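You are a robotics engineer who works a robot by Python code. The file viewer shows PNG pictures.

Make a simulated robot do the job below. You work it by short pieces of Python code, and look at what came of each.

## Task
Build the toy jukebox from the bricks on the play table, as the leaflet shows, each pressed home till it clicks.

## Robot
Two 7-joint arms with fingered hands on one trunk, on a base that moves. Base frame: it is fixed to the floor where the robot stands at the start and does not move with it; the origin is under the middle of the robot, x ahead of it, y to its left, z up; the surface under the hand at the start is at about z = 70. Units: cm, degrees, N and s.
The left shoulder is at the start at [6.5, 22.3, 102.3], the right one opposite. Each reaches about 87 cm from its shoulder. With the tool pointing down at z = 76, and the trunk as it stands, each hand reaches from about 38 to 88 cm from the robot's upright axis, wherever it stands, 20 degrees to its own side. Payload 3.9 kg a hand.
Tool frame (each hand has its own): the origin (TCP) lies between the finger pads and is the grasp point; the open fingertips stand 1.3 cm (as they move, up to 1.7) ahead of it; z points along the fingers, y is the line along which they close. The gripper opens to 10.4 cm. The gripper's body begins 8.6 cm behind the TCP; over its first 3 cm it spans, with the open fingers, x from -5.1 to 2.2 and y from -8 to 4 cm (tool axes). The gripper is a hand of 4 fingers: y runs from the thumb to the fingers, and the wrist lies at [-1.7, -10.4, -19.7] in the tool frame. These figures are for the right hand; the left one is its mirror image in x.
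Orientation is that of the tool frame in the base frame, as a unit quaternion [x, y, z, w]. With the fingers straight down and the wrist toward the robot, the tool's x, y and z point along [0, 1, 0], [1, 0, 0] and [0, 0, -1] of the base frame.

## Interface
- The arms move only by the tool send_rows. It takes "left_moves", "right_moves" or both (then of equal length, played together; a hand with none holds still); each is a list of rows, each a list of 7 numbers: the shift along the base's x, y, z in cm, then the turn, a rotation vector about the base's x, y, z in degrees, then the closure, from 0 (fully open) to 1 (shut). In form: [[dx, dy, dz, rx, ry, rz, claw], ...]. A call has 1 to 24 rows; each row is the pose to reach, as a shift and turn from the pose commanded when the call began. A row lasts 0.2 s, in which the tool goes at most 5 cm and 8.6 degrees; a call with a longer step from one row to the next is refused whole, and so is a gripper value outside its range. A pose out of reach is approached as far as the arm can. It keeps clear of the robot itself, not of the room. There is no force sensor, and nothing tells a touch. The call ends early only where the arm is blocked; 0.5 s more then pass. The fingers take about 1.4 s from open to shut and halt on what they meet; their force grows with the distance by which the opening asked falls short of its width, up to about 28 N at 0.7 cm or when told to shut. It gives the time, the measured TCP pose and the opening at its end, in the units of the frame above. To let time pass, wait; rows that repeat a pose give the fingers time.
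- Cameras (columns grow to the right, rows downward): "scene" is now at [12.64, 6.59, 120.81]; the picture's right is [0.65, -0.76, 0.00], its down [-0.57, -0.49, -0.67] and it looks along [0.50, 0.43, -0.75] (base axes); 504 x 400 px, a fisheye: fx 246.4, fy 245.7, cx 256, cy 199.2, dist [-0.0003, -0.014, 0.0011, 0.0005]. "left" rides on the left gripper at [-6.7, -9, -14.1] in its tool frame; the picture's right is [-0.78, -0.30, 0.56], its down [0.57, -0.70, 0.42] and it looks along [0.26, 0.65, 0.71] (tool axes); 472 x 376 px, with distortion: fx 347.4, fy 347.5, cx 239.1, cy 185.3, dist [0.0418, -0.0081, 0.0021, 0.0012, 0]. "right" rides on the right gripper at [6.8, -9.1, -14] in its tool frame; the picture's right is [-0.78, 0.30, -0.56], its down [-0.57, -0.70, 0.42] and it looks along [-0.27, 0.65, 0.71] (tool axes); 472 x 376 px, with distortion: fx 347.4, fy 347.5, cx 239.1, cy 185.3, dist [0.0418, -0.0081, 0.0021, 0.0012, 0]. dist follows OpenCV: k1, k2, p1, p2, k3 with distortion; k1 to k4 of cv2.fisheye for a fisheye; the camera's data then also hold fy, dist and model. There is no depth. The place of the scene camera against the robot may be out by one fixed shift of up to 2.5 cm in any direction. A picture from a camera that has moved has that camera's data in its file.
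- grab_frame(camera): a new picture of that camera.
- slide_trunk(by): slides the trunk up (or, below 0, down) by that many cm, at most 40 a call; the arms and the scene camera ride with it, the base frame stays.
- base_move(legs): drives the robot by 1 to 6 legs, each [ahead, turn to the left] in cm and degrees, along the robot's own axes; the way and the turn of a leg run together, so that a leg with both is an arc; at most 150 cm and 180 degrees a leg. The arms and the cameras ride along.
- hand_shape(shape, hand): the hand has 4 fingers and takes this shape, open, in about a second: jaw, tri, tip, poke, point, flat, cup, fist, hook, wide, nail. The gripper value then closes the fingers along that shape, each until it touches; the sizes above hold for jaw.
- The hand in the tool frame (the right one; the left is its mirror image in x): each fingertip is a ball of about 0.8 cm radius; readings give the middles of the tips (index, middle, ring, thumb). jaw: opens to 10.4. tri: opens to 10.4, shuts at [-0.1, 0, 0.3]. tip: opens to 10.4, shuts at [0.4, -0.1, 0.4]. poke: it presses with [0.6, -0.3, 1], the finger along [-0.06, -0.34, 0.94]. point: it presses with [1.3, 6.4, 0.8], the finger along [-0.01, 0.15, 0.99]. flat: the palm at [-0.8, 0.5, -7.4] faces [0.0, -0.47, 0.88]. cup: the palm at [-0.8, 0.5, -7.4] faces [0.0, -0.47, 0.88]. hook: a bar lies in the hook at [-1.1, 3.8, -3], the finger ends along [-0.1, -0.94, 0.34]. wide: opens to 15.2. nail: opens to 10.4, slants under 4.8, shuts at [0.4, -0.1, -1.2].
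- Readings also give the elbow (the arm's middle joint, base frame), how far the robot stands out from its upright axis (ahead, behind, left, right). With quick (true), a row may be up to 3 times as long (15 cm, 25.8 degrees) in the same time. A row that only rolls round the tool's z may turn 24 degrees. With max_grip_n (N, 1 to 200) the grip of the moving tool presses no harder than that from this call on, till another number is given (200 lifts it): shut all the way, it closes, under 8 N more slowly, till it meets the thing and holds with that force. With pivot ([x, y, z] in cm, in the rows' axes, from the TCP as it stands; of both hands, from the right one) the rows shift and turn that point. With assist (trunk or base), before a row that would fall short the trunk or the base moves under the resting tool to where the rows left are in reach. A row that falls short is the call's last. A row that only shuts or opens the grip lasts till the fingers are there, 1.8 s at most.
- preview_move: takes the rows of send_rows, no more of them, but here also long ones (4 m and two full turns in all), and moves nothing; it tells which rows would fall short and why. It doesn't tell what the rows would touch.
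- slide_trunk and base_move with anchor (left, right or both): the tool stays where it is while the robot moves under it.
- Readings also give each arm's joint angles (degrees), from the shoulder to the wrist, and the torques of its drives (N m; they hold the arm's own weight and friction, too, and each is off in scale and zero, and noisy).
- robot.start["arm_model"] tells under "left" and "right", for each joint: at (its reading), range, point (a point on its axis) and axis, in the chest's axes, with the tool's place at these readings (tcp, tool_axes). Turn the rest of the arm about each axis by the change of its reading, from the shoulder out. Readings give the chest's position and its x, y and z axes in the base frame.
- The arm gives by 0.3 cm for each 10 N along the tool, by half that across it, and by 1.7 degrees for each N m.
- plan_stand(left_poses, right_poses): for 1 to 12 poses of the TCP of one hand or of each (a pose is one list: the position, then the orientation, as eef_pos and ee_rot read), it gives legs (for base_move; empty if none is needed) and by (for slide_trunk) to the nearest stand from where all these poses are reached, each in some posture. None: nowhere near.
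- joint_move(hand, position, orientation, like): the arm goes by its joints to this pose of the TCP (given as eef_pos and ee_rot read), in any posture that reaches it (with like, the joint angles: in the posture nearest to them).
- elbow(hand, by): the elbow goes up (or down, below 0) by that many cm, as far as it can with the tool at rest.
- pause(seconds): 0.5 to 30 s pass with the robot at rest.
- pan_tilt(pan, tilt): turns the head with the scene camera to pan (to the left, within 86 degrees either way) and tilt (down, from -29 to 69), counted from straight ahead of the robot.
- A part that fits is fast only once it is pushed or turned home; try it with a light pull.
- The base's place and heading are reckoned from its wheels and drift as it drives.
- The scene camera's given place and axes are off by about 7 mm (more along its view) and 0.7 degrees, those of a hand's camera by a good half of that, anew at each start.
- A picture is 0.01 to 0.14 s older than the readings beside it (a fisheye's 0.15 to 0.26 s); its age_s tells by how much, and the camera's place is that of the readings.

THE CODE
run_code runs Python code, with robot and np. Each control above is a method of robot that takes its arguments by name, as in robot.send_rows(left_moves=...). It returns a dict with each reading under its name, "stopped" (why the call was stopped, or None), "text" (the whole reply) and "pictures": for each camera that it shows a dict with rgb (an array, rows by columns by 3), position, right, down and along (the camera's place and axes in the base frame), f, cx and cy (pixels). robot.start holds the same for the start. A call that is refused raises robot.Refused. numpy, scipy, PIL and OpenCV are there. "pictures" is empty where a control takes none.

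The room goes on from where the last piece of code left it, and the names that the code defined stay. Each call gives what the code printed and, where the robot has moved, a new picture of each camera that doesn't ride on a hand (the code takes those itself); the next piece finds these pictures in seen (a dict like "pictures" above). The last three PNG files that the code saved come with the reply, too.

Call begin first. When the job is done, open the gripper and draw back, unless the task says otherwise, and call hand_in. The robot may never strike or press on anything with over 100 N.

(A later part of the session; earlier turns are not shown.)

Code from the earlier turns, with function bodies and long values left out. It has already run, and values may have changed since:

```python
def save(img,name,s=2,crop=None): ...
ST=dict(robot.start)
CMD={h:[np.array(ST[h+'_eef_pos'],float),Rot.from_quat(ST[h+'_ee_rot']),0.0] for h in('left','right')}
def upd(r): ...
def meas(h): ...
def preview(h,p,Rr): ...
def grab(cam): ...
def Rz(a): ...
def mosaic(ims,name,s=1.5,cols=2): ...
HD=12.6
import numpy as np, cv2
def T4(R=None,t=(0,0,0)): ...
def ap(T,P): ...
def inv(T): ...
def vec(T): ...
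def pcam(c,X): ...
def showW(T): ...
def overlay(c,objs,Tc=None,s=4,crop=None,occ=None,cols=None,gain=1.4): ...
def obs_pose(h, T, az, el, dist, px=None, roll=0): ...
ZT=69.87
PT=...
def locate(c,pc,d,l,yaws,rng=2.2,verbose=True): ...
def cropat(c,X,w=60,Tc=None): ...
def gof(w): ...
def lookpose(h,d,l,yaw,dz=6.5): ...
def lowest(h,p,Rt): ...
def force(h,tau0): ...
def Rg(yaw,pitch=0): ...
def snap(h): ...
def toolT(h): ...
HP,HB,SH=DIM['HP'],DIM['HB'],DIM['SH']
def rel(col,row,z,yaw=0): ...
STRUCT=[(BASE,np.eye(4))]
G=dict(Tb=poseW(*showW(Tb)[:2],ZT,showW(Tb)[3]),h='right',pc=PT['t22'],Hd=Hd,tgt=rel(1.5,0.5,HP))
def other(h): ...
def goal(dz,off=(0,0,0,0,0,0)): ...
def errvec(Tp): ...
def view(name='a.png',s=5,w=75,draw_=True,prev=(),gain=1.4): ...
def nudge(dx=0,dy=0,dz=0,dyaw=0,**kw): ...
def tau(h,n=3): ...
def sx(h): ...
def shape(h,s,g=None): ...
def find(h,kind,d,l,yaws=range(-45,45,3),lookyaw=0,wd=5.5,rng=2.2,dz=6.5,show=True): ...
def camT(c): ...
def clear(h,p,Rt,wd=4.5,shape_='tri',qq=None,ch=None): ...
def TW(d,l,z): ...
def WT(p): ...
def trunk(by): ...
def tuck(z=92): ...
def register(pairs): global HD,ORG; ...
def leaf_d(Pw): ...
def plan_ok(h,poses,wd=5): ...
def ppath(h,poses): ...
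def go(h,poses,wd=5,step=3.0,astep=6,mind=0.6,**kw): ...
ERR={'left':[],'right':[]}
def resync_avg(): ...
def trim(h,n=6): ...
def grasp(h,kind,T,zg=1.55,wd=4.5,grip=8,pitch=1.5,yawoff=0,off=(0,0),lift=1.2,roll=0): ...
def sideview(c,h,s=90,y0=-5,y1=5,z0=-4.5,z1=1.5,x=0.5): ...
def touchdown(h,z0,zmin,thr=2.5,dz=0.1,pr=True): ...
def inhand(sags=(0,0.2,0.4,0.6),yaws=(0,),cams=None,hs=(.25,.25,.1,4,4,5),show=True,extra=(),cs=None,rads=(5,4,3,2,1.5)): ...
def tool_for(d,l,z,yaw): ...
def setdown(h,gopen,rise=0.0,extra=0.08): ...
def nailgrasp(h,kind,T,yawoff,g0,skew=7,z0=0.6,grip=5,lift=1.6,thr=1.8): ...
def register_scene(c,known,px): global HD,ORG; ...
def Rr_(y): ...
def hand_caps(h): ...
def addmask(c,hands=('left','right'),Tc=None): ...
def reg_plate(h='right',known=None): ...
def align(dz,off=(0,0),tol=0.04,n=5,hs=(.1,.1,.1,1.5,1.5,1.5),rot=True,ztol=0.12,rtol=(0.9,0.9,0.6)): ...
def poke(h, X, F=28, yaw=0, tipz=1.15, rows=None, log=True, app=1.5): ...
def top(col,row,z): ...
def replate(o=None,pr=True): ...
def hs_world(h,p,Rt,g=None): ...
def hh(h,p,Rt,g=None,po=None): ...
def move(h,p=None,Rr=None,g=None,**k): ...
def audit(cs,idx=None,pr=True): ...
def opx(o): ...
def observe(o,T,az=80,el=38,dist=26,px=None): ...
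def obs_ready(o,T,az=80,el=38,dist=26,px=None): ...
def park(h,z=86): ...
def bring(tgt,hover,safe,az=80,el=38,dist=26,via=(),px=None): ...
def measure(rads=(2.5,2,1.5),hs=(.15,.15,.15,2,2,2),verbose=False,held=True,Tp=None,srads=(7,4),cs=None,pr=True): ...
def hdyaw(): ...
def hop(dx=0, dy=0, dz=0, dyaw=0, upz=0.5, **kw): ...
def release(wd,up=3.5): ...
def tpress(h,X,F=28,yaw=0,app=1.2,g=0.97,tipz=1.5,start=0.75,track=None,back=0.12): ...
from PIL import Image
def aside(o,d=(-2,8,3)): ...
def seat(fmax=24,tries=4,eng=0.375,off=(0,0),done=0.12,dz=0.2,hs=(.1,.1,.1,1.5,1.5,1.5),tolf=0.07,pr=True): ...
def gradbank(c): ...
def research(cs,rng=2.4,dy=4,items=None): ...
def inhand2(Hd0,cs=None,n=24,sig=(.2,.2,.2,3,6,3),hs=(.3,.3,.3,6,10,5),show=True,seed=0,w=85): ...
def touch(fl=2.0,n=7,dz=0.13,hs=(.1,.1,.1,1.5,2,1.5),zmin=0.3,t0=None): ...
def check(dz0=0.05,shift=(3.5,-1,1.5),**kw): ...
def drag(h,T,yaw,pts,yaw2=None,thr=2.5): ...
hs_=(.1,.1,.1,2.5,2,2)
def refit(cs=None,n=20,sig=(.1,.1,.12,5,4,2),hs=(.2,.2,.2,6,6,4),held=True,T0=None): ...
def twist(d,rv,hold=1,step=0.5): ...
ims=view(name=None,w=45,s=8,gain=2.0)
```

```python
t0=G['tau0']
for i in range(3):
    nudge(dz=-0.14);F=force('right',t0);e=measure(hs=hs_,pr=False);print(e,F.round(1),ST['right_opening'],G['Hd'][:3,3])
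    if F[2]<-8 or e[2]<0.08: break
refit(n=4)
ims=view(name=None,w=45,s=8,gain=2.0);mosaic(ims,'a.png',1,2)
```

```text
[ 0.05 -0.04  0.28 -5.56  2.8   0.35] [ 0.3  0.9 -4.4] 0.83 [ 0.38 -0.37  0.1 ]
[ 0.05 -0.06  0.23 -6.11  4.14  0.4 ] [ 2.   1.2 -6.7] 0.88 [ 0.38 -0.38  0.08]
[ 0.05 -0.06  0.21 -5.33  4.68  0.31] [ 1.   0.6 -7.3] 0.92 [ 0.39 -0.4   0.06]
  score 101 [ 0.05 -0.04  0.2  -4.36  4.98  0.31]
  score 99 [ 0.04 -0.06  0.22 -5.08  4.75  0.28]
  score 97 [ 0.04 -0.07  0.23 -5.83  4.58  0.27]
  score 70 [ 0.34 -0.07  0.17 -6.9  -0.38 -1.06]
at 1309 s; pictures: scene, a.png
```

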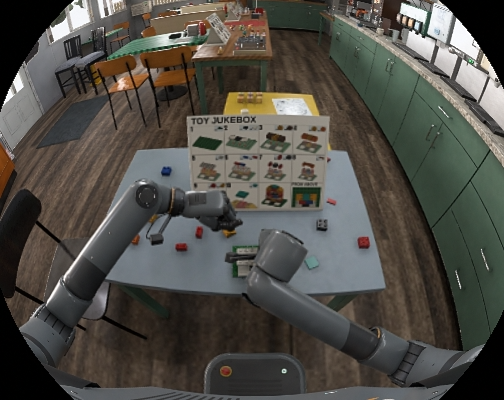

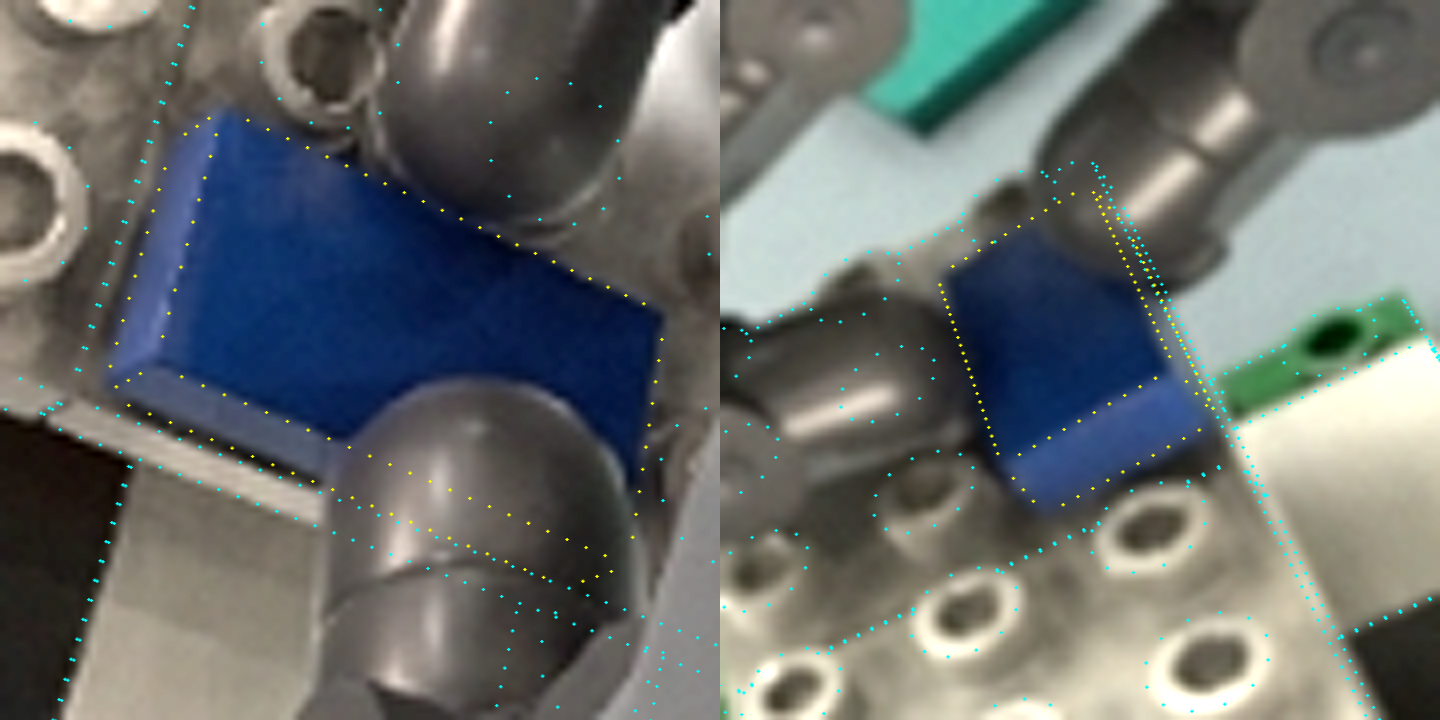

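```python
h='right';n=len(ERR[h])
nudge(dz=0.3);print(force(h,G['tau0']).round(1))
move(h,g=gof(2.6),quiet=True,hold=2,max_grip_n=200);del ERR[h][n:]
move(h,CMD[h][0]+[0,0,1.5],quiet=True,step=0.4);move(h,CMD[h][0]+[0,0,3.5],Rg(0,0),quiet=True,step=1,hold=1)
e=measure(Tp=G['Tp'],held=False,hs=hs_);refit(n=6,held=False)
shape(h,'poke');print(ST['right_fingertips'],ST['right_opening'])
ims=view(name=None,w=45,s=8,gain=1.6);mosaic(ims,'a.png',1,2)
c=snap('right');Image.fromarray(c['rgb']).resize((944,752),Image.LANCZOS).save('g.png')
```

```text
[-1.5 -0.1 -0.5]
err [ 0.05 -0.04  0.18 -6.36  4.87  0.41] | inl [(753, 0.83, 20), (77, 0.82, 0), (710, 0.81, 27), (86, 0.9, 0)] | plate [45.8   4.09  2.3 ] | Hd [ 0.39 -0.39  0.07]
  score 135 [ 0.06 -0.04  0.16 -7.42  4.54  0.38]
  score 133 [-0.05 -0.07  0.24 -7.52  3.67 -0.28]
  score 132 [-0.05 -0.08  0.27 -8.01  3.11 -0.56]
  score 132 [-0.05 -0.08  0.25 -7.86  3.17 -0.49]
  score 130 [-0.02 -0.05  0.2  -6.92  4.57  0.36]
[[0.61, -0.52, 0.12], [-1.08, -0.23, -4.34], [-3.03, -0.61, -5.08], [1.67, 0.2, -3.33]] 0.0
at 1315 s; pictures: scene, a.png, g.png
```

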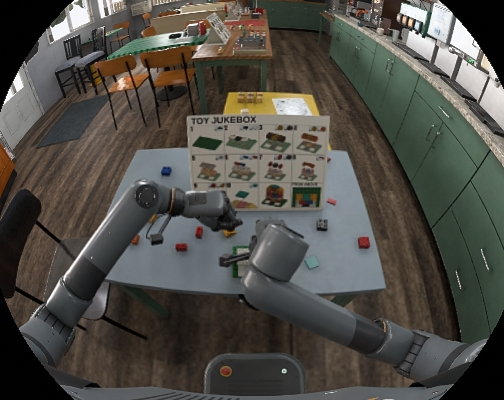

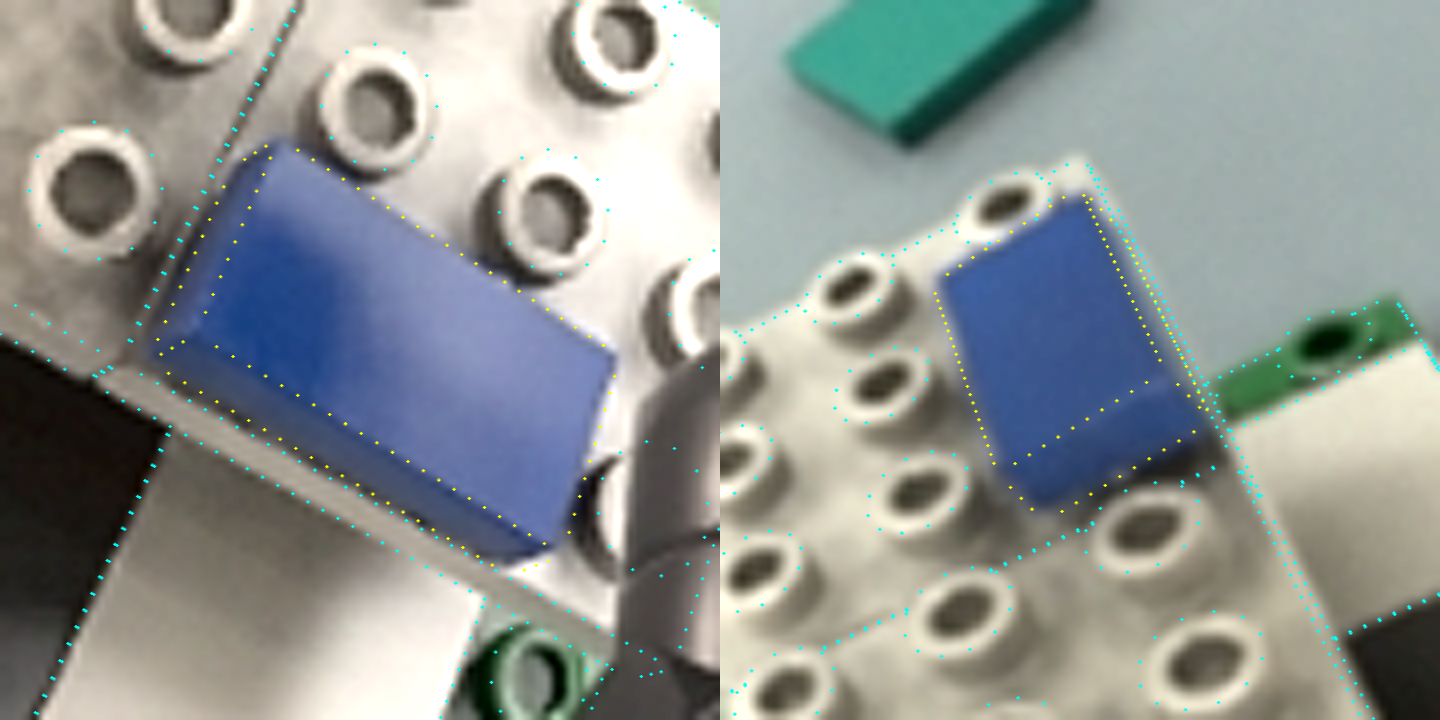

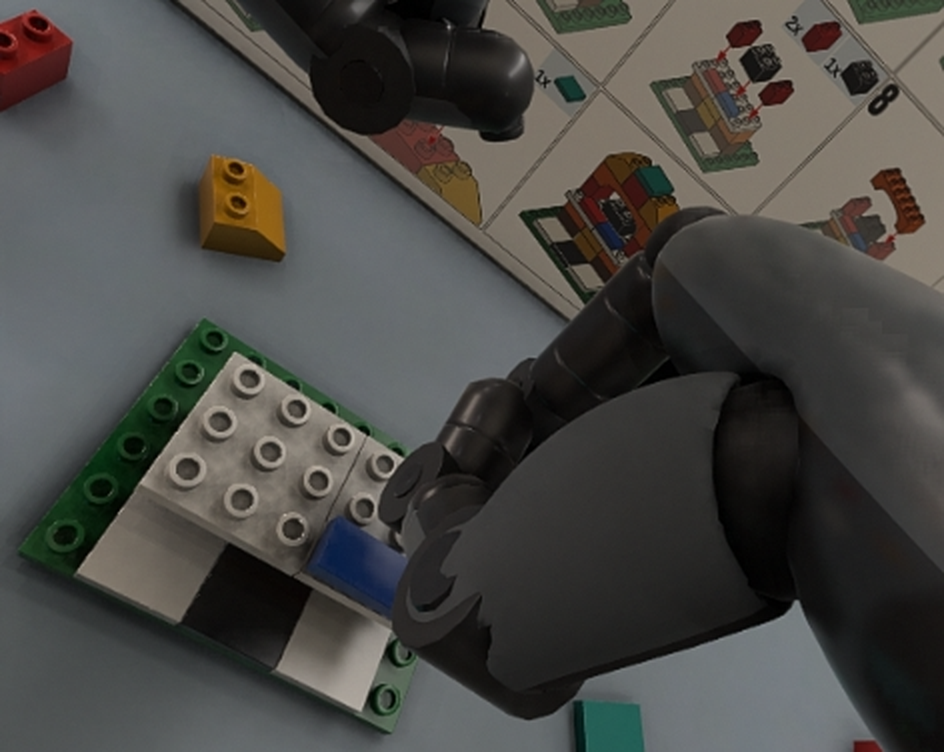

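```python
def poke(h,X,F=11,yaw=0,start=0.6,back=0.12,dz=0.18,shot=True,app=2.0,pitch=0):
    shape(h,'poke');Rt=Rg(showW(G['Tb'])[3]+yaw,pitch);tip=np.array([0.6*sx(h),-0.3,1.0]);p=ap(G['Tb'],X)-Rt.apply(tip)
    assert move(h,p+[0,0,app],Rt,quiet=True,step=1.5,hold=1);move(h,p+[0,0,start+0.5],quiet=True,step=0.6,hold=1);b=trim(h,2)
    move(h,p+[0,0,start],quiet=True,step=0.5,hold=1);t0=tau(h,1);n=len(ERR[h]);L_=[];yv=Rt.apply([0,1,0]);f=np.zeros(3);ims=[];first=True
    for z in np.arange(dz-start,2.2,dz):
        ok=move(h,p-[0,0,z]-yv*back*max(0,-f[2])/10,quiet=True,hold=1,step=0.3);f=force(h,t0);L_.append('%.2f@%.0f'%(meas(h)[0][2]-p[2],-f[2]))
        if shot and (f[2]<-3 and first or f[2]<-F):
            first=False;c=grab(other(h));ims.append(overlay(c,[],s=8,crop=cropat(c,ap(G['Tb'],X),45),gain=1.6))
        if f[2]<-F or not ok: break
    print('poke',np.round(X,2),' '.join(L_),'F',f.round(1))
    move(h,p+[0,0,0.1],quiet=True,step=0.3);move(h,p+[0,0,app],quiet=True,step=0.8);del ERR[h][n:]
    if ims: mosaic(ims,'p.png',1,2)
def look(dz0=0.05,shift=(3.5,0,1.0),hs=(.15,.15,.15,3,3,2),w=45,s=8,g=None):
    h=G['h'];move(h,CMD[h][0]+[0,0,shift[2]],quiet=True)
    move(h,CMD[h][0]+G['Tb'][:3,:3]@(np.array([shift[0],shift[1],0])*[sx(h),1,1]),g=g,quiet=True,hold=1)
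    cs=[snap(h),snap(other(h))];research(cs,rng=1.2,dy=3,items=STRUCT+[(G['pc'],G['tgt'])])
    e=measure(Tp=goal(dz0),held=False,cs=cs,hs=hs);refit(n=5,held=False,sig=(.05,.05,.08,3,3,1));view(draw_=False,w=w,s=s);return errvec(G['Tp'])
X=np.array(top(4.5,1,3*HP+2*HB))+[-0.4,-0.05,0]
poke('right',X,F=11,start=0.7)
e=look()
```

```text
poke [ 1.2  -2.45  5.76] 0.44@0 0.34@-1 0.24@1 0.18@5 0.09@7 0.13@8 0.06@9 -0.34@6 -0.38@9 -0.40@12 F [ -3.2  -1.1 -11.8]
plate [44.31  3.81  1.55] was [45.79  4.06  2.3 ] score 3.24 [(818, 0.86, 17), (626, 0.87, 28)]
err [-0.   -0.03  0.05 -1.48 -0.24 -0.38] | inl [(703, 0.9, 17), (92, 0.89, 0), (570, 0.77, 29), (51, 0.96, 0)] | plate [44.31  3.86  1.5 ] | Hd [ 0.39 -0.39  0.07]
  score 143 [ 0.02 -0.    0.01 -0.34 -0.07 -0.07]
  score 130 [ 0.   -0.04  0.05 -2.62 -0.46 -0.74]
  score 129 [ 0.01 -0.03  0.04 -2.38 -0.32 -0.7 ]
  score 129 [ 0.02 -0.02  0.03 -1.56 -0.27 -0.65]
  score 128 [ 0.01 -0.03  0.04 -2.5  -0.41 -0.69]
at 1331 s; pictures: scene, p.png, a.png
```

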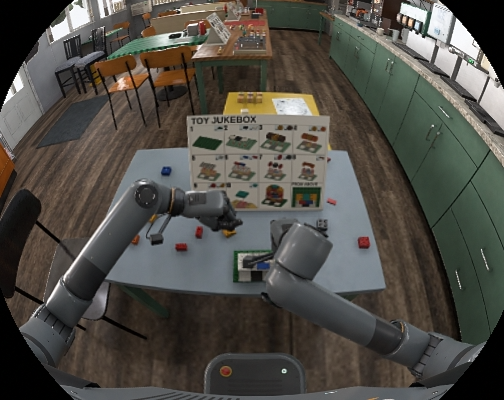

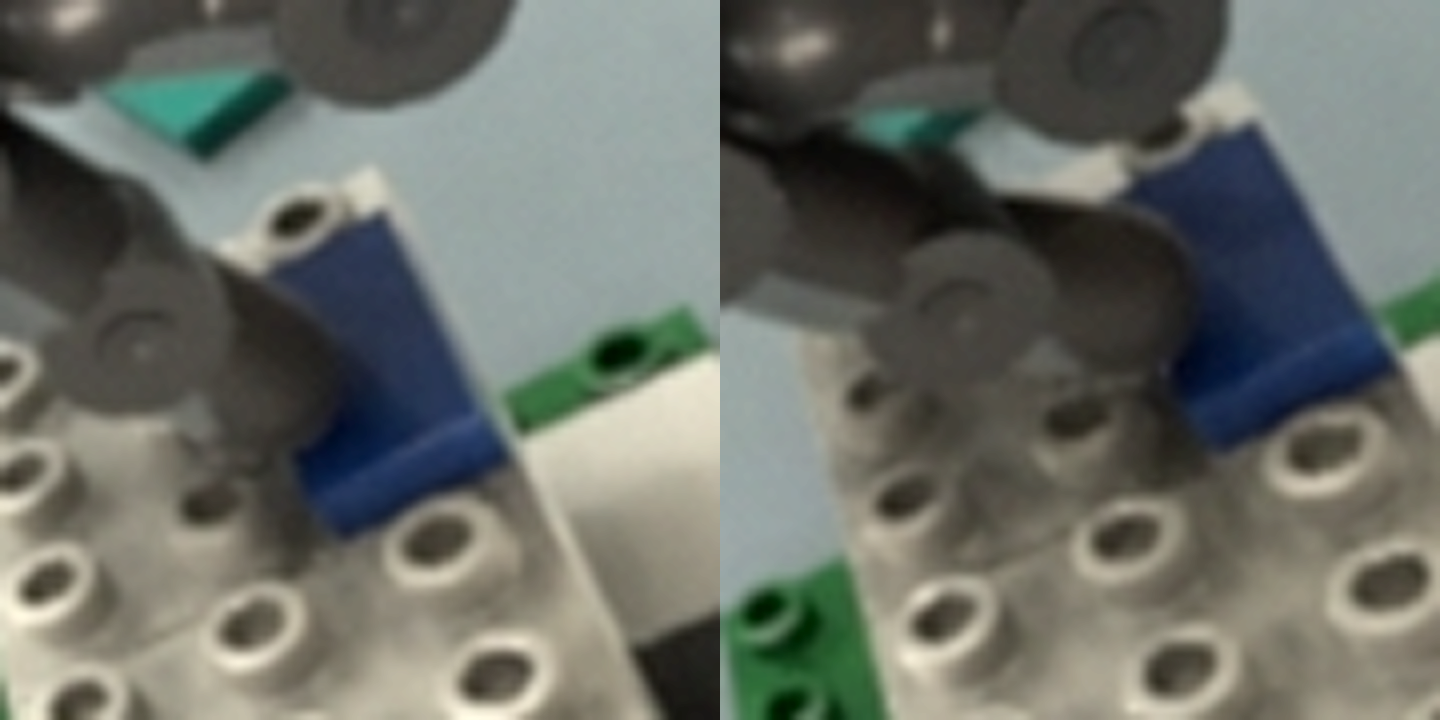

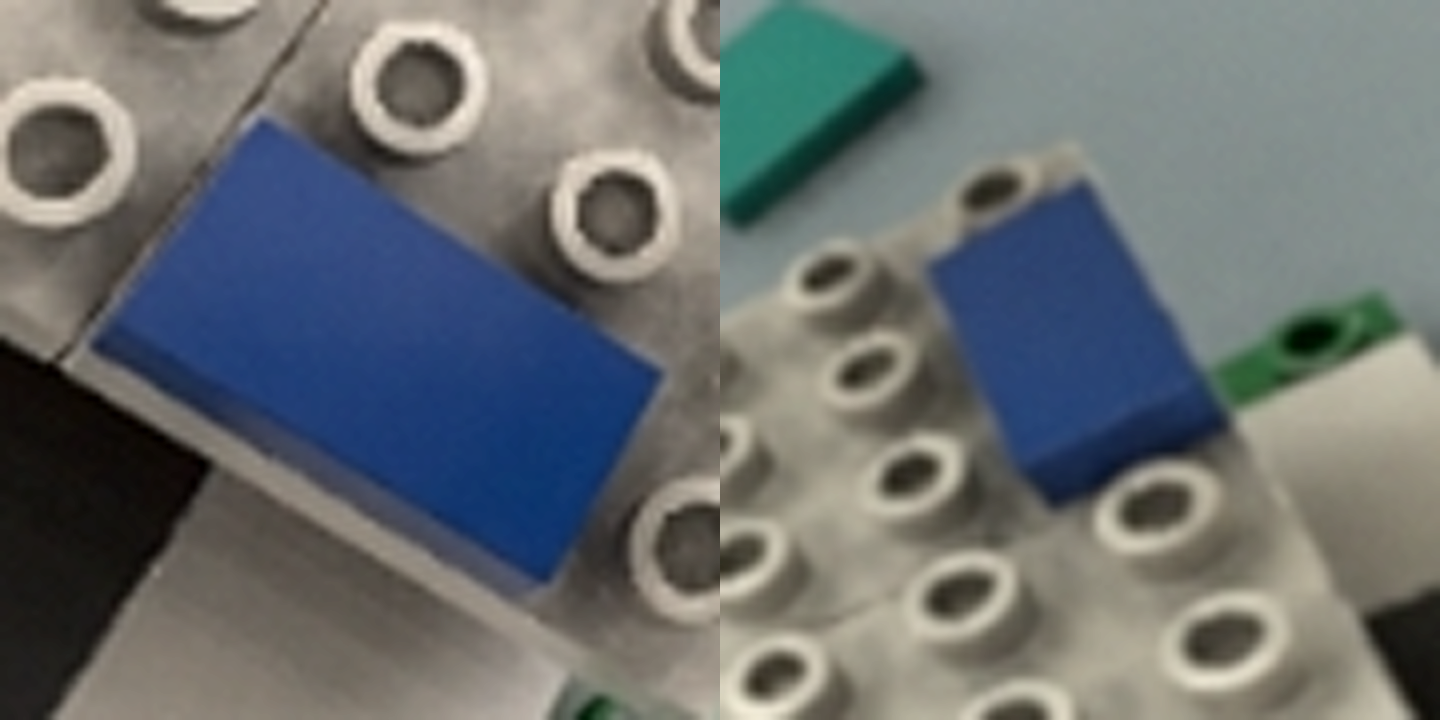

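```python
STRUCT.append((PT['t12'],rel(4.5,1,2*HP+2*HB)))
h='right'
# where does the reading put the poke tip in the left picture?
c=snap('left');ft=np.array(ST['right_fingertips'][0]);X=ap(toolT('right'),ft);x=ap(inv(camT(c)),X[None]);u=pcam(c,x)[0];rr=0.8*c['f']/x[0,2]
im=cv2.resize(c['rgb'],None,fx=3,fy=3,interpolation=cv2.INTER_CUBIC);cv2.circle(im,(int(u[0]*3+1),int(u[1]*3+1)),int(rr*3),(255,255,0),1)
Image.fromarray(im).save('g.png');print(ft,u,CMD[h][2])
for az,el,dist in [(-10,12,24),(-20,15,24),(-35,15,24),(-50,15,24),(-35,25,22)]:
    p,Ro,x=obs_pose('right',ap(G['Tb'],top(3.5,1,5)),az,el,dist,px=opx('right'));print(az,el,WT(p).round(1),x.round(),'low %.1f'%(lowest('right',p,Ro)-ZT),preview('right',p,Ro)[:60])
```

```text
[0.71 0.   0.24] [341.78 138.11] 0.0
-10 12 [36.4 -4.7 77.8] [ 9. 51.] low 4.5 every row is in reach
right fingertips at the last pose, as 
-20 15 [38.1 -5.4 78.1] [19. 48.] low 5.1 every row is in reach
right fingertips at the last pose, as 
-35 15 [40.6 -6.1 78.1] [34. 48.] low 5.1 every row is in reach
right fingertips at the last pose, as 
-50 15 [43.2 -6.1 78.1] [49. 48.] low 5.1 every row is in reach
right fingertips at the last pose, as 
-35 25 [42.6 -4.7 78.4] [34. 38.] low 6.1 every row is in reach
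right fingertips at the last pose, as
at 1331 s; pictures: scene, g.png
```

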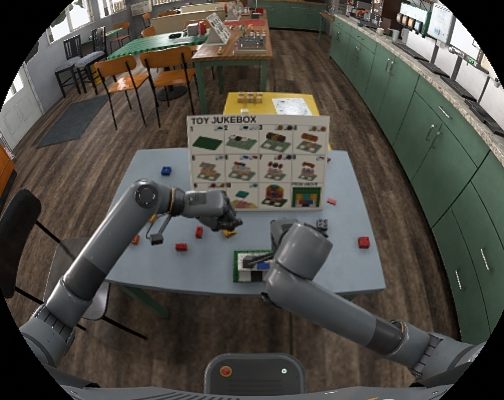

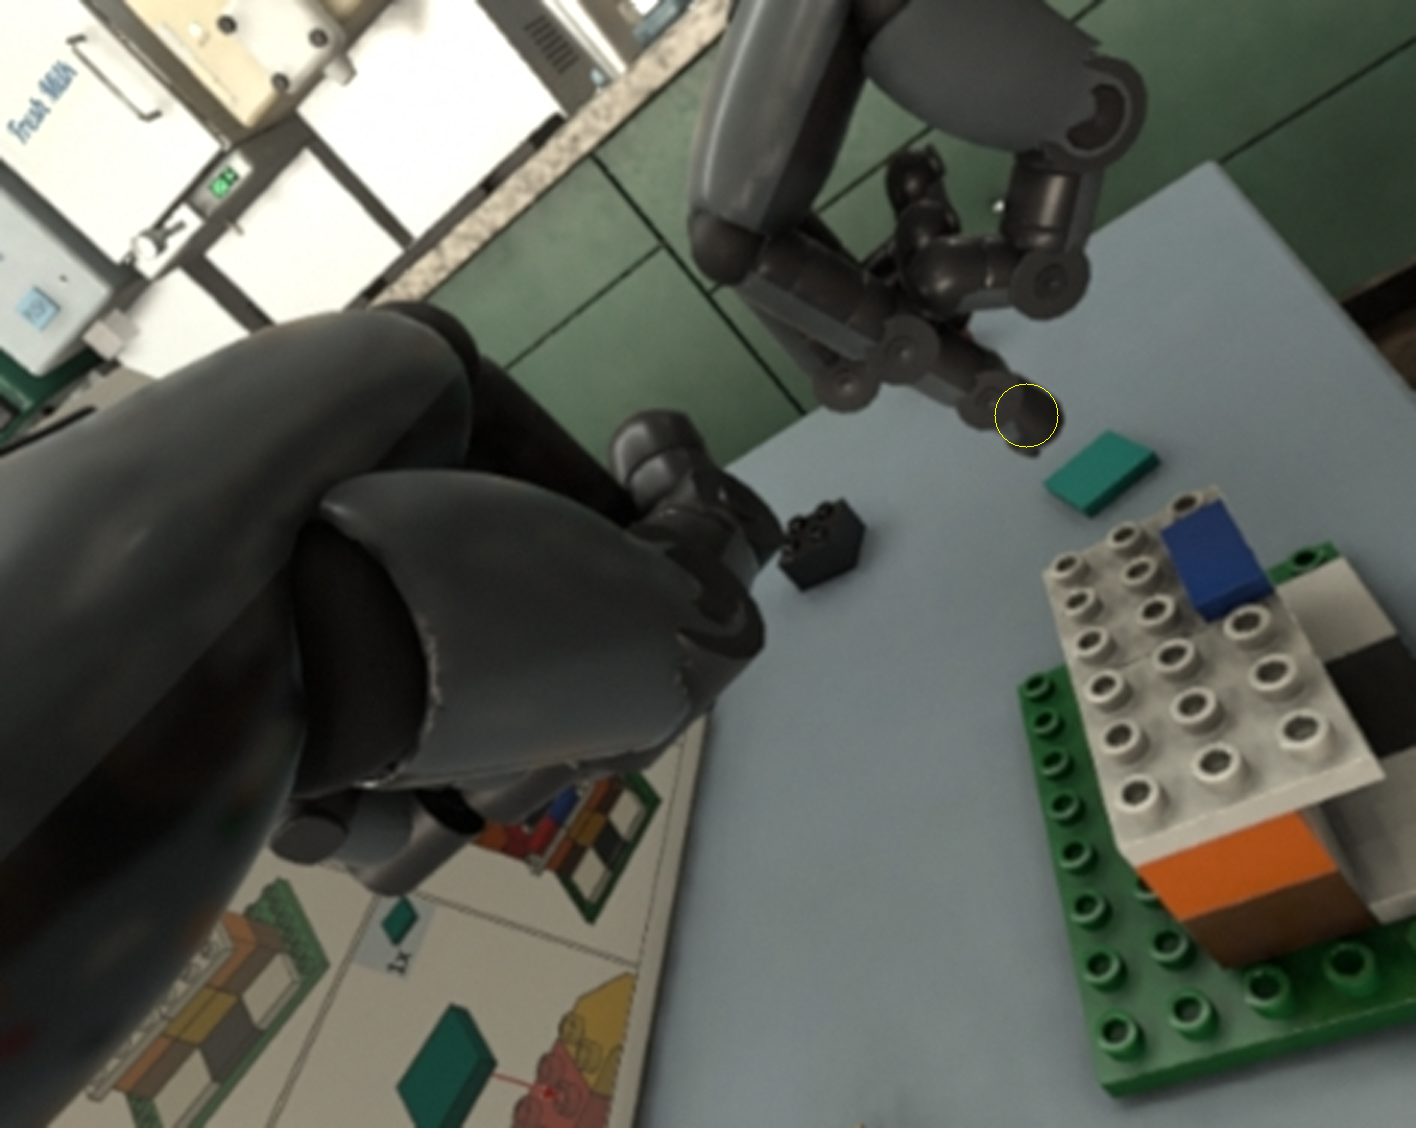

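```python
aside('left',(0,4,2))
move('right',CMD['right'][0]+Rz(HD).apply([-1,-4,2]),quiet=True);shape('right','fist',1)
p,Ro,x=obs_pose('right',ap(G['Tb'],top(3.5,1,4.5)),-28,15,22,px=(120,200));print(WT(p),lowest('right',p,Ro)-ZT)
def struct_clear(h,p,Rt,g=None):
    P,r=hs_world(h,p,Rt,g);d=[]
    for pc,T in STRUCT:
        M=G['Tb']@T;lo=pc.E[:,:3].min(0);hi=pc.E[:,:3].max(0);hi[2]=max(hi[2],pc.h+SH*(pc.kind!='tile'));q=np.abs(ap(inv(M),P)-(lo+hi)/2)-(hi-lo)/2
        d.append(np.linalg.norm(np.maximum(q,0),axis=1)+np.minimum(q.max(1),0)-r)
    return np.min(d)
print('struct clear',struct_clear('right',p,Ro))
if struct_clear('right',p,Ro)>2:
    move('right',p+Rz(HD).apply([0,-2,3]),Ro,quiet=True);move('right',p,quiet=True,hold=1)
    c=snap('right');mosaic([overlay(c,[],s=5,crop=cropat(c,ap(G['Tb'],top(3.5,1,3.5)),125),gain=1.5)],'a.png',1,1);print(ST['right_joint angles'])
```

```text
[40.95 -4.17 76.58] 3.683262594999718
struct clear 3.0524206586048273
[-37.5, 9.8, -21.9, 108.1, -57.2, 18.3, 51.1]
at 1338 s; pictures: scene, a.png
```

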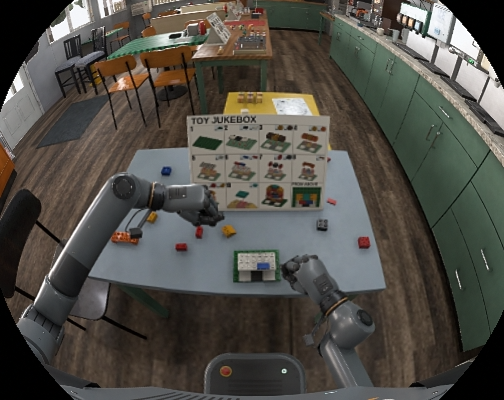

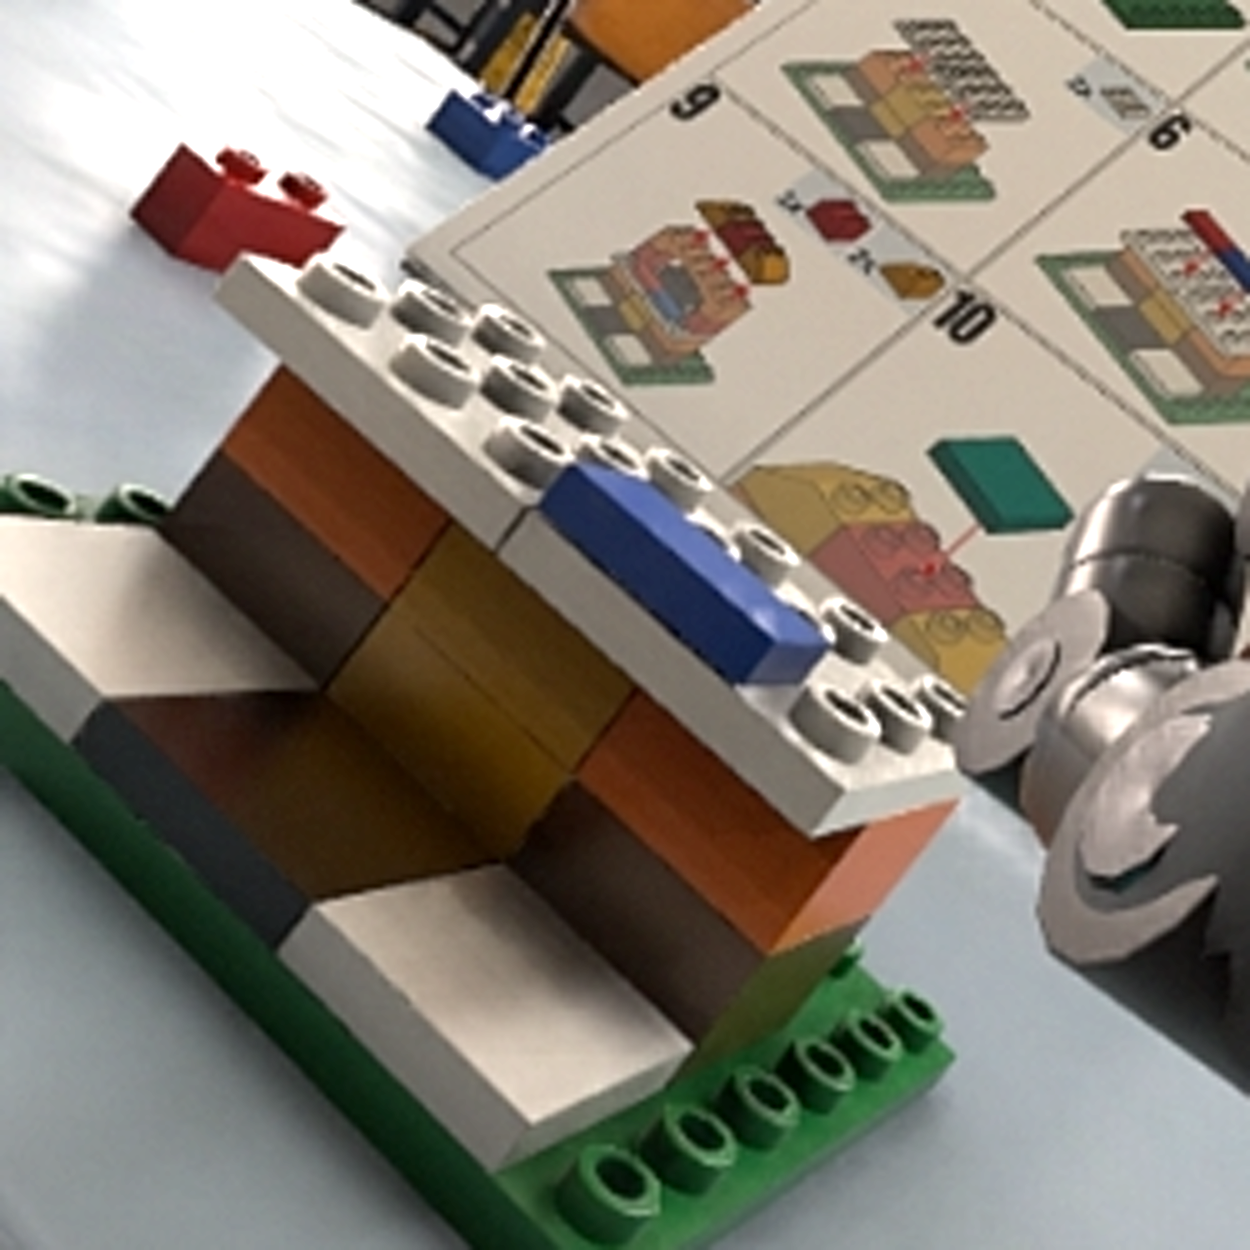

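```python
move('right',CMD['right'][0]+Rz(HD).apply([0,-5,5]),quiet=True)
go('right',[(TW(52,-18,ZT+10),Rg(5,10))],wd=3)
go('right',[(TW(58,-25,ZT+9),Rg(-10,0))],wd=3)
print(WT(lookpose('right',66.93,-22,-20,7)[0]),clear('right',*lookpose('right',66.93,-22,-20,7),10.4),clear('right',*lookpose('right',66.93,-22,-20,7),3))
T=find('right','t12',66.93,-22,yaws=range(-42,-12,3),lookyaw=-20,wd=3,dz=7)
print(ST['right_joint angles'])
for y in (-28,-20,-10,0): print(y,clear('right',T[:3,3]+[0,0,1.9],Rg(y,1),0.5))
```

```text
preview: every row is in reach
right at [ 52.02 -17.96  79.83] q [ 11.  67. -48. 122.   6. -49.  69.] elbow [ 13. -43. 104.] min clear 13.0 arm clear 11.0
preview: every row is in reach
right at [ 58.1  -24.94  78.83] q [ 23.  63. -47. 107.  27. -58.  65.] elbow [ 18. -42. 104.] min clear 8.5 arm clear 7.8
[ 62.74 -24.73  77.87] (np.float64(6.7059513239442206), np.int64(7), np.float64(13.700000000000003)) (np.float64(5.84652230491836), np.int64(0), np.float64(13.700000000000003))
  view 0 grp 0: 92 edge pts inl 0.74 med 0.41 | 0 studs med 0.00
  located [ 66.88 -21.64  69.87 -28.2 ] score 3.65
[30.2, 53.9, -49.3, 94.9, 24.8, -63.4, 70.7]
-28 (np.float64(1.2259850619855543), np.int64(21), np.float64(7.603788825916908))
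-20 (np.float64(1.543372048667514), np.int64(21), np.float64(7.603788825916908))
-10 (np.float64(1.6313926619269088), np.int64(33), np.float64(7.603788825916908))
0 (np.float64(1.413645851568617), np.int64(8), np.float64(7.603788825916908))
at 1345 s; pictures: scene, f.png
```

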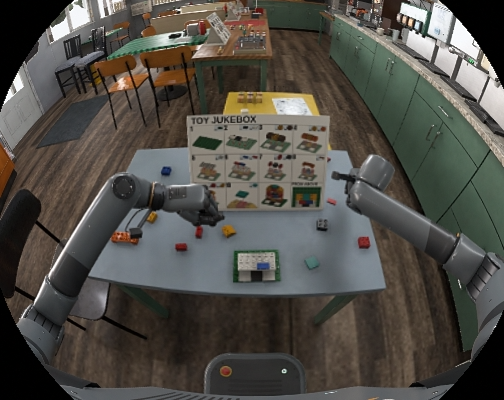

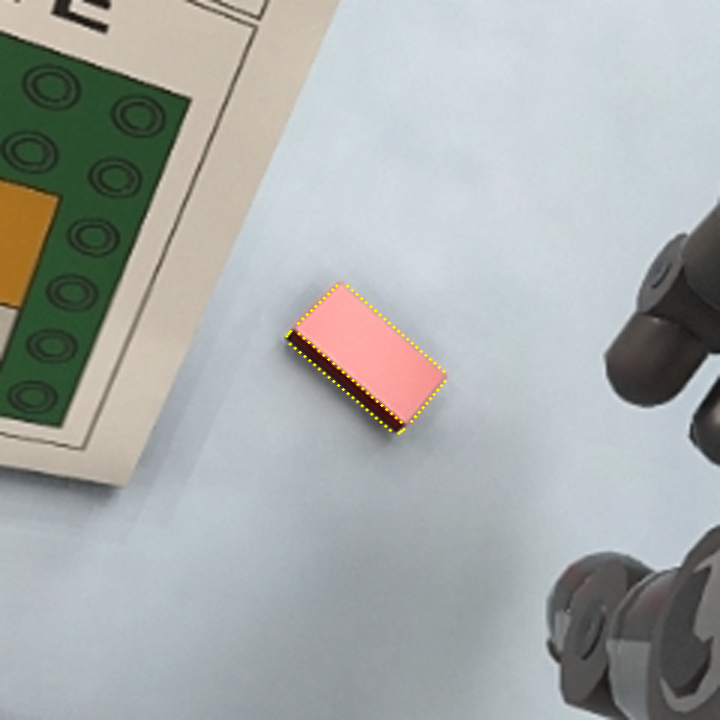

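```python
T2=T@T4(None,[0.3,0,0])
drag('right',T2,-24,[(65.5,-24.3),(62,-25),(58,-24.3)],yaw2=6)
r_=upd(robot.elbow(hand='right',by=-7));print(r_['stopped'],ST['right_joint angles'])
T=find('right','t12',58,-24,yaws=range(-30,41,3),lookyaw=0,wd=3,dz=7,rng=3)
print(ST['right_joint angles'])
```

```text
preview: every row is in reach
right at [ 66.7  -21.93  73.03] q [ 36.  42. -55.  78.  19. -60.  76.] elbow [ 26. -33. 100.] min clear 1.9 arm clear 1.9
touch ['2.30/2.35/-0.3', '2.20/2.26/0.4', '2.10/2.13/-0.0', '2.00/2.13/0.9', '1.90/1.89/-1.7', '1.80/1.84/-2.9']
  at [ 65.58 -24.27  71.69] [ 1.3 -0.4 -2.4]
  at [ 62.13 -25.09  71.73] [-0.9 -0.4 -0.8]
  at [ 57.99 -24.31  71.73] [-4.2 -0.9  0.2]
None [13.3, 53.9, -34.0, 103.8, 29.8, -52.5, 37.3]
  view 0 grp 0: 92 edge pts inl 0.91 med 0.22 | 0 studs med 0.00
  located [ 58.23 -22.19  69.87 -18.95] score 3.74
[6.1, 58.4, -28.4, 109.5, 29.5, -54.4, 41.8]
at 1364 s; pictures: scene, f.png
```

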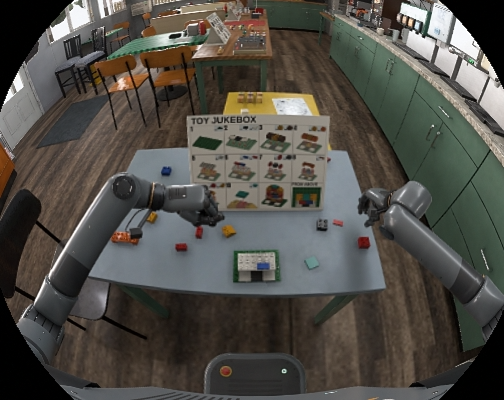

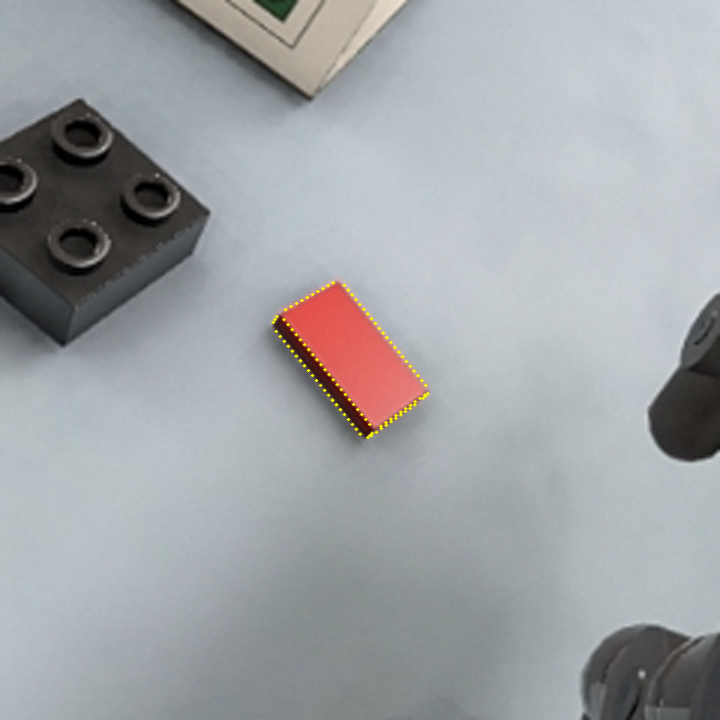

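```python
drag('right',T,-19,[(57,-23.5),(55.8,-24.3),(55.5,-24.3)],yaw2=12,thr=3.8)
T=find('right','t12',55.5,-24,yaws=range(-30,41,3),lookyaw=0,wd=3,dz=7,rng=3)
print(ST['right_joint angles'])
```

```text
preview: every row is in reach
right at [ 58.18 -22.17  72.95] q [ 13.  40. -36.  97.   7. -65.  63.] elbow [ 16. -35.  95.] min clear 4.5 arm clear 4.5
touch ['2.30/2.31/-0.6', '2.20/2.16/0.2', '2.10/2.19/-0.4', '2.00/2.12/-0.1', '1.90/2.07/-1.8', '1.80/1.95/-2.4', '1.70/1.95/-4.2']
  at [ 57.15 -23.29  71.8 ] [ 0.3 -1.2 -5.7]
  at [ 55.93 -24.12  71.8 ] [ 0.4 -1.6 -6.9]
  at [ 55.61 -24.26  71.96] [ 0.5 -1.2 -6.3]
  view 0 grp 0: 105 edge pts inl 0.89 med 0.26 | 0 studs med 0.00
  located [ 55.65 -23.71  69.87  11.14] score 3.64
[3.5, 65.3, -31.2, 114.6, 28.4, -51.4, 48.8]
at 1382 s; pictures: scene, f.png
```

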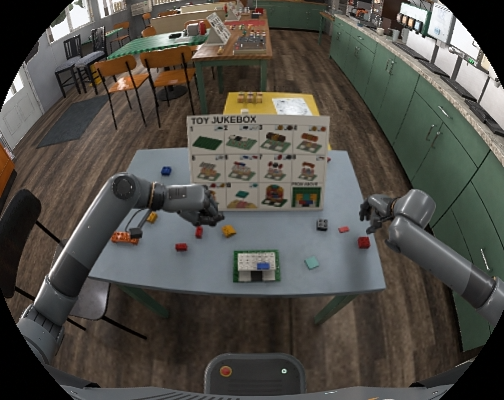

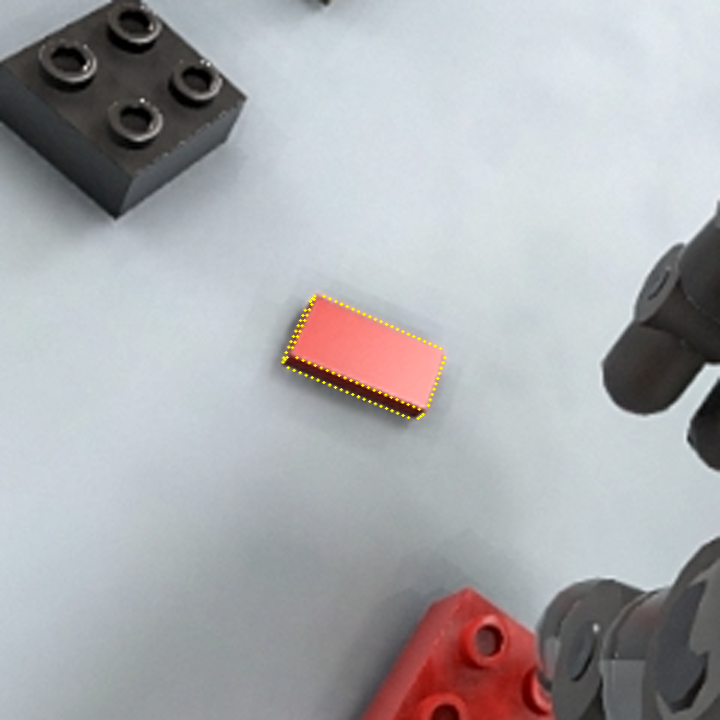

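```python
r_=upd(robot.elbow(hand='right',by=-7));print(r_['stopped'],ST['right_joint angles'])
shape('right','nail');move('right',g=gof(2.7),quiet=True,hold=2,max_grip_n=200)
nailgrasp('right','t12',T,0,gof(2.7),skew=14,z0=0.3,thr=2.5)
Tl=T.copy();Tl[2,3]+=1.3
inhand2(inv(toolT('right'))@Tl,w=60,sig=(.15,.15,.15,4,5,4),n=16)
print(ST['right_joint angles'])
```

```text
None [-2.4, 47.8, -17.7, 113.5, 25.1, -60.6, 32.6]
clear [5.1 4. ]
preview: every row is in reach
touch ['0.20/0.20/-0.9', '0.10/0.19/-0.4', '0.00/0.12/-1.2', '-0.10/0.06/-0.2', '-0.20/0.07/-0.9', '-0.30/-0.19/-1.4', '-0.40/-0.16/-1.7', '-0.50/-0.18/-4.1']
closed 1.1 z -0.19 [-1.2 -0.1 -1.8]
lifted 1.0 [0.89, 1.0, -1.16] [-0.02, -1.59, -1.28]
  score 60 [ 0.37 -0.2   0.1 ] [70.91  8.82 12.02  0.48]
  score 45 [ 0.23 -0.14  0.14] [70.88 13.32 12.36  9.92]
  score 42 [ 0.41 -0.26 -0.02] [71.04  4.84 -1.84  0.96]
  score 42 [ 0.44 -0.15 -0.05] [71.06 10.77 11.72  0.83]
[4.8, 37.5, -26.3, 98.7, 14.5, -55.9, 37.1]
at 1398 s; pictures: scene, h.png
```

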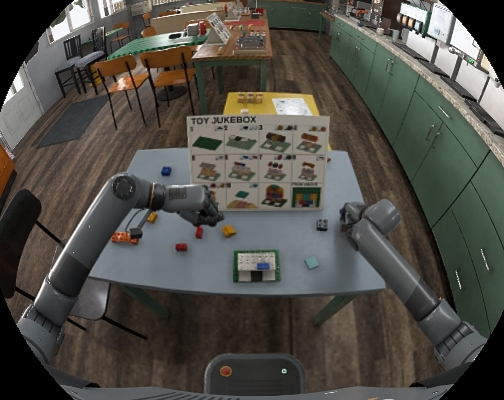

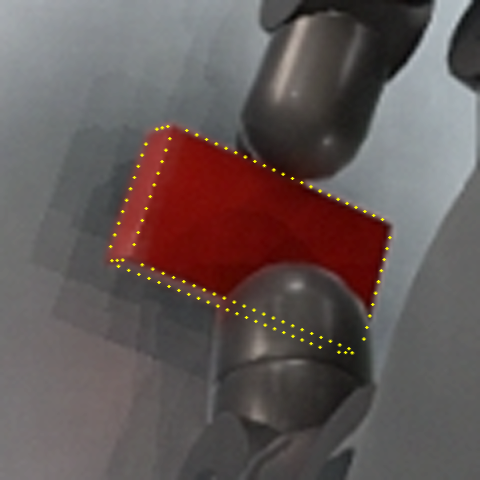

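```python
def nailgrasp(h,kind,T,yawoff,g0,skew=7,z0=0.6,grip=5,lift=1.6,thr=1.8,pitch=0):
    s=sx(h);w=showW(T);Rt=Rg(w[3]+yawoff-skew*s,pitch);cc=T[:3,3]+Rt.apply([-0.45*s,0.08,0]);cc[2]=ZT
    print('clear',np.round(clear(h,cc+[0,0,1.0],Rt,5)[:2],1));assert ppath(h,[(cc+[0,0,4],Rt),(cc+[0,0,-0.3],Rt)])
    assert move(h,cc+[0,0,4],Rt,g=g0,quiet=True,step=2,max_grip_n=200);move(h,cc+[0,0,2.8],quiet=True);move(h,cc+[0,0,1.8],quiet=True);trim(h,4)
    t0,F=touchdown(h,ZT+z0,ZT-0.9,thr=thr)
    G['Hd']=inv(toolT(h))@T;G['h']=h;G['pc']=PT[kind]
    move(h,g=1,quiet=True,hold=6,max_grip_n=grip);print('closed',ST[h+'_opening'],'z %.2f'%(meas(h)[0][2]-ZT),force(h,t0).round(1))
    move(h,CMD[h][0]+[0,0,lift],step=0.8,quiet=True,hold=1);print('lifted',ST[h+'_opening'],ST[h+'_fingertips'][0],ST[h+'_fingertips'][3])
h='right';n=len(ERR[h]);p=CMD[h][0].copy();p[2]=ZT+0.4;move(h,p,quiet=True,step=0.5);p[2]=ZT-0.15;move(h,p,quiet=True,step=0.2,hold=1)
move(h,g=gof(2.7),quiet=True,hold=2,max_grip_n=200);del ERR[h][n:];move(h,p+[0,0,4],quiet=True,step=1)
p_,Rt=lookpose(h,55.65,-23.7,0,6);move(h,p_,Rt,quiet=True,hold=1)
c=snap(h);T=locate(c,PT['t12'],55.65,-23.7,range(-6,28,3),rng=1.2);save(overlay(c,[(PT['t12'],T)],s=3,crop=cropat(c,T[:3,3],90)),'f.png',1)
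nailgrasp('right','t12',T,0,gof(2.7),skew=14,z0=0.3,thr=3.0,pitch=4)
Tl=T.copy();Tl[2,3]+=1.3
inhand2(inv(toolT('right'))@Tl,w=60,sig=(.15,.15,.15,5,5,4),n=20)
```

```text
view 0 grp 0: 80 edge pts inl 0.84 med 0.23 | 0 studs med 0.00
  located [ 55.35 -23.62  69.87   7.74] score 3.55
clear [5.5 1. ]
preview: every row is in reach
touch ['0.20/0.13/0.8', '0.10/-0.01/-0.5', '0.00/-0.07/-0.7', '-0.10/-0.15/-0.8', '-0.20/-0.26/0.6', '-0.30/-0.30/-3.0', '-0.40/-0.29/-3.6']
closed 1.01 z -0.27 [ 0.8 -0.1 -4.1]
lifted 0.79 [0.8, 0.92, -1.17] [0.02, -1.61, -1.32]
  score 57 [ 0.28 -0.25  0.2 ] [70.78  5.88  6.52 -1.04]
  score 49 [ 0.27 -0.23  0.24] [70.74  5.5   7.52 -2.25]
  score 43 [ 0.38 -0.31 -0.  ] [70.98  1.18 -4.44  0.21]
  score 38 [ 0.39 -0.28 -0.01] [70.99  1.78 -0.95  0.76]
at 1414 s; pictures: scene, f.png, h.png
```

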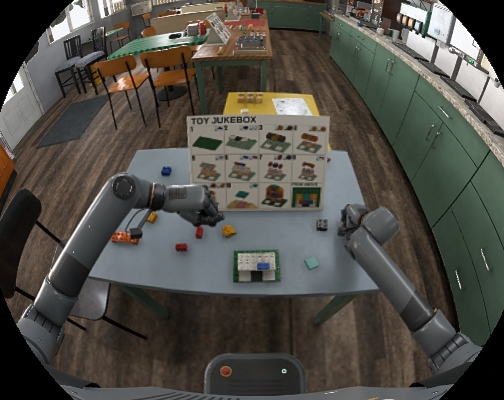

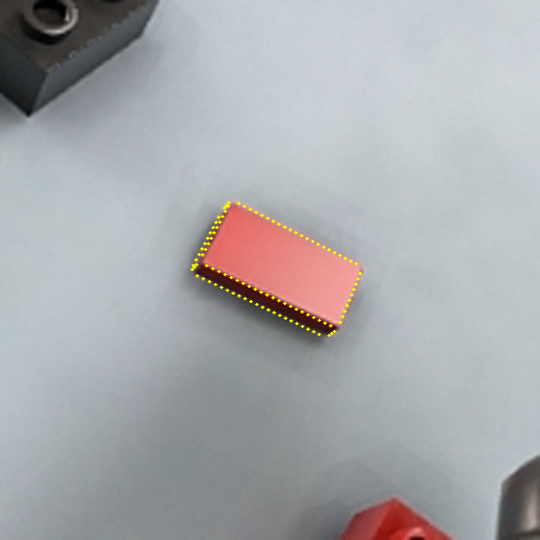

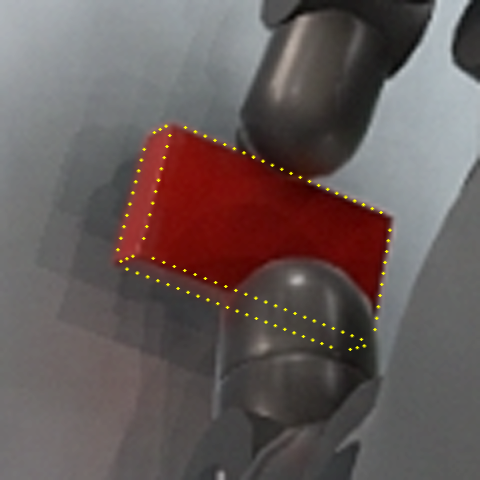

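```python
h='right';c0=snap(h);p=CMD[h][0].copy()
for k in range(2):
    move(h,p+Rz(HD).apply([0,1.5,0.3]),Rg(-8,1),quiet=True,step=1.5,astep=3.5);move(h,p,Rg(-6,0),quiet=True,step=1.5,astep=3.5,hold=1);upd(robot.pause(seconds=2));print(ST['right_opening'],ST['right_fingertips'][0],ST['right_fingertips'][3])
Hd0=G['Hd'].copy()
inhand2(Hd0,w=60,sig=(.05,.05,.08,3,3,2),n=8)
print(vec(inv(Hd0)@G['Hd']))
```

```text
0.79 [0.8, 0.92, -1.17] [0.02, -1.61, -1.32]
0.78 [0.8, 0.92, -1.17] [0.01, -1.75, -1.27]
  score 62 [ 0.3  -0.25  0.21] [70.74  4.87  1.34  0.29]
  score 61 [ 0.3  -0.24  0.21] [70.74  4.82  2.21  0.35]
  score 61 [ 0.31 -0.25  0.2 ] [70.75  4.88  2.14  0.44]
  score 60 [ 0.32 -0.26  0.18] [70.77  4.9   3.01  0.7 ]
[-0.01  0.01 -0.01 -1.25  0.67 -1.04]
at 1422 s; pictures: scene, h.png
```

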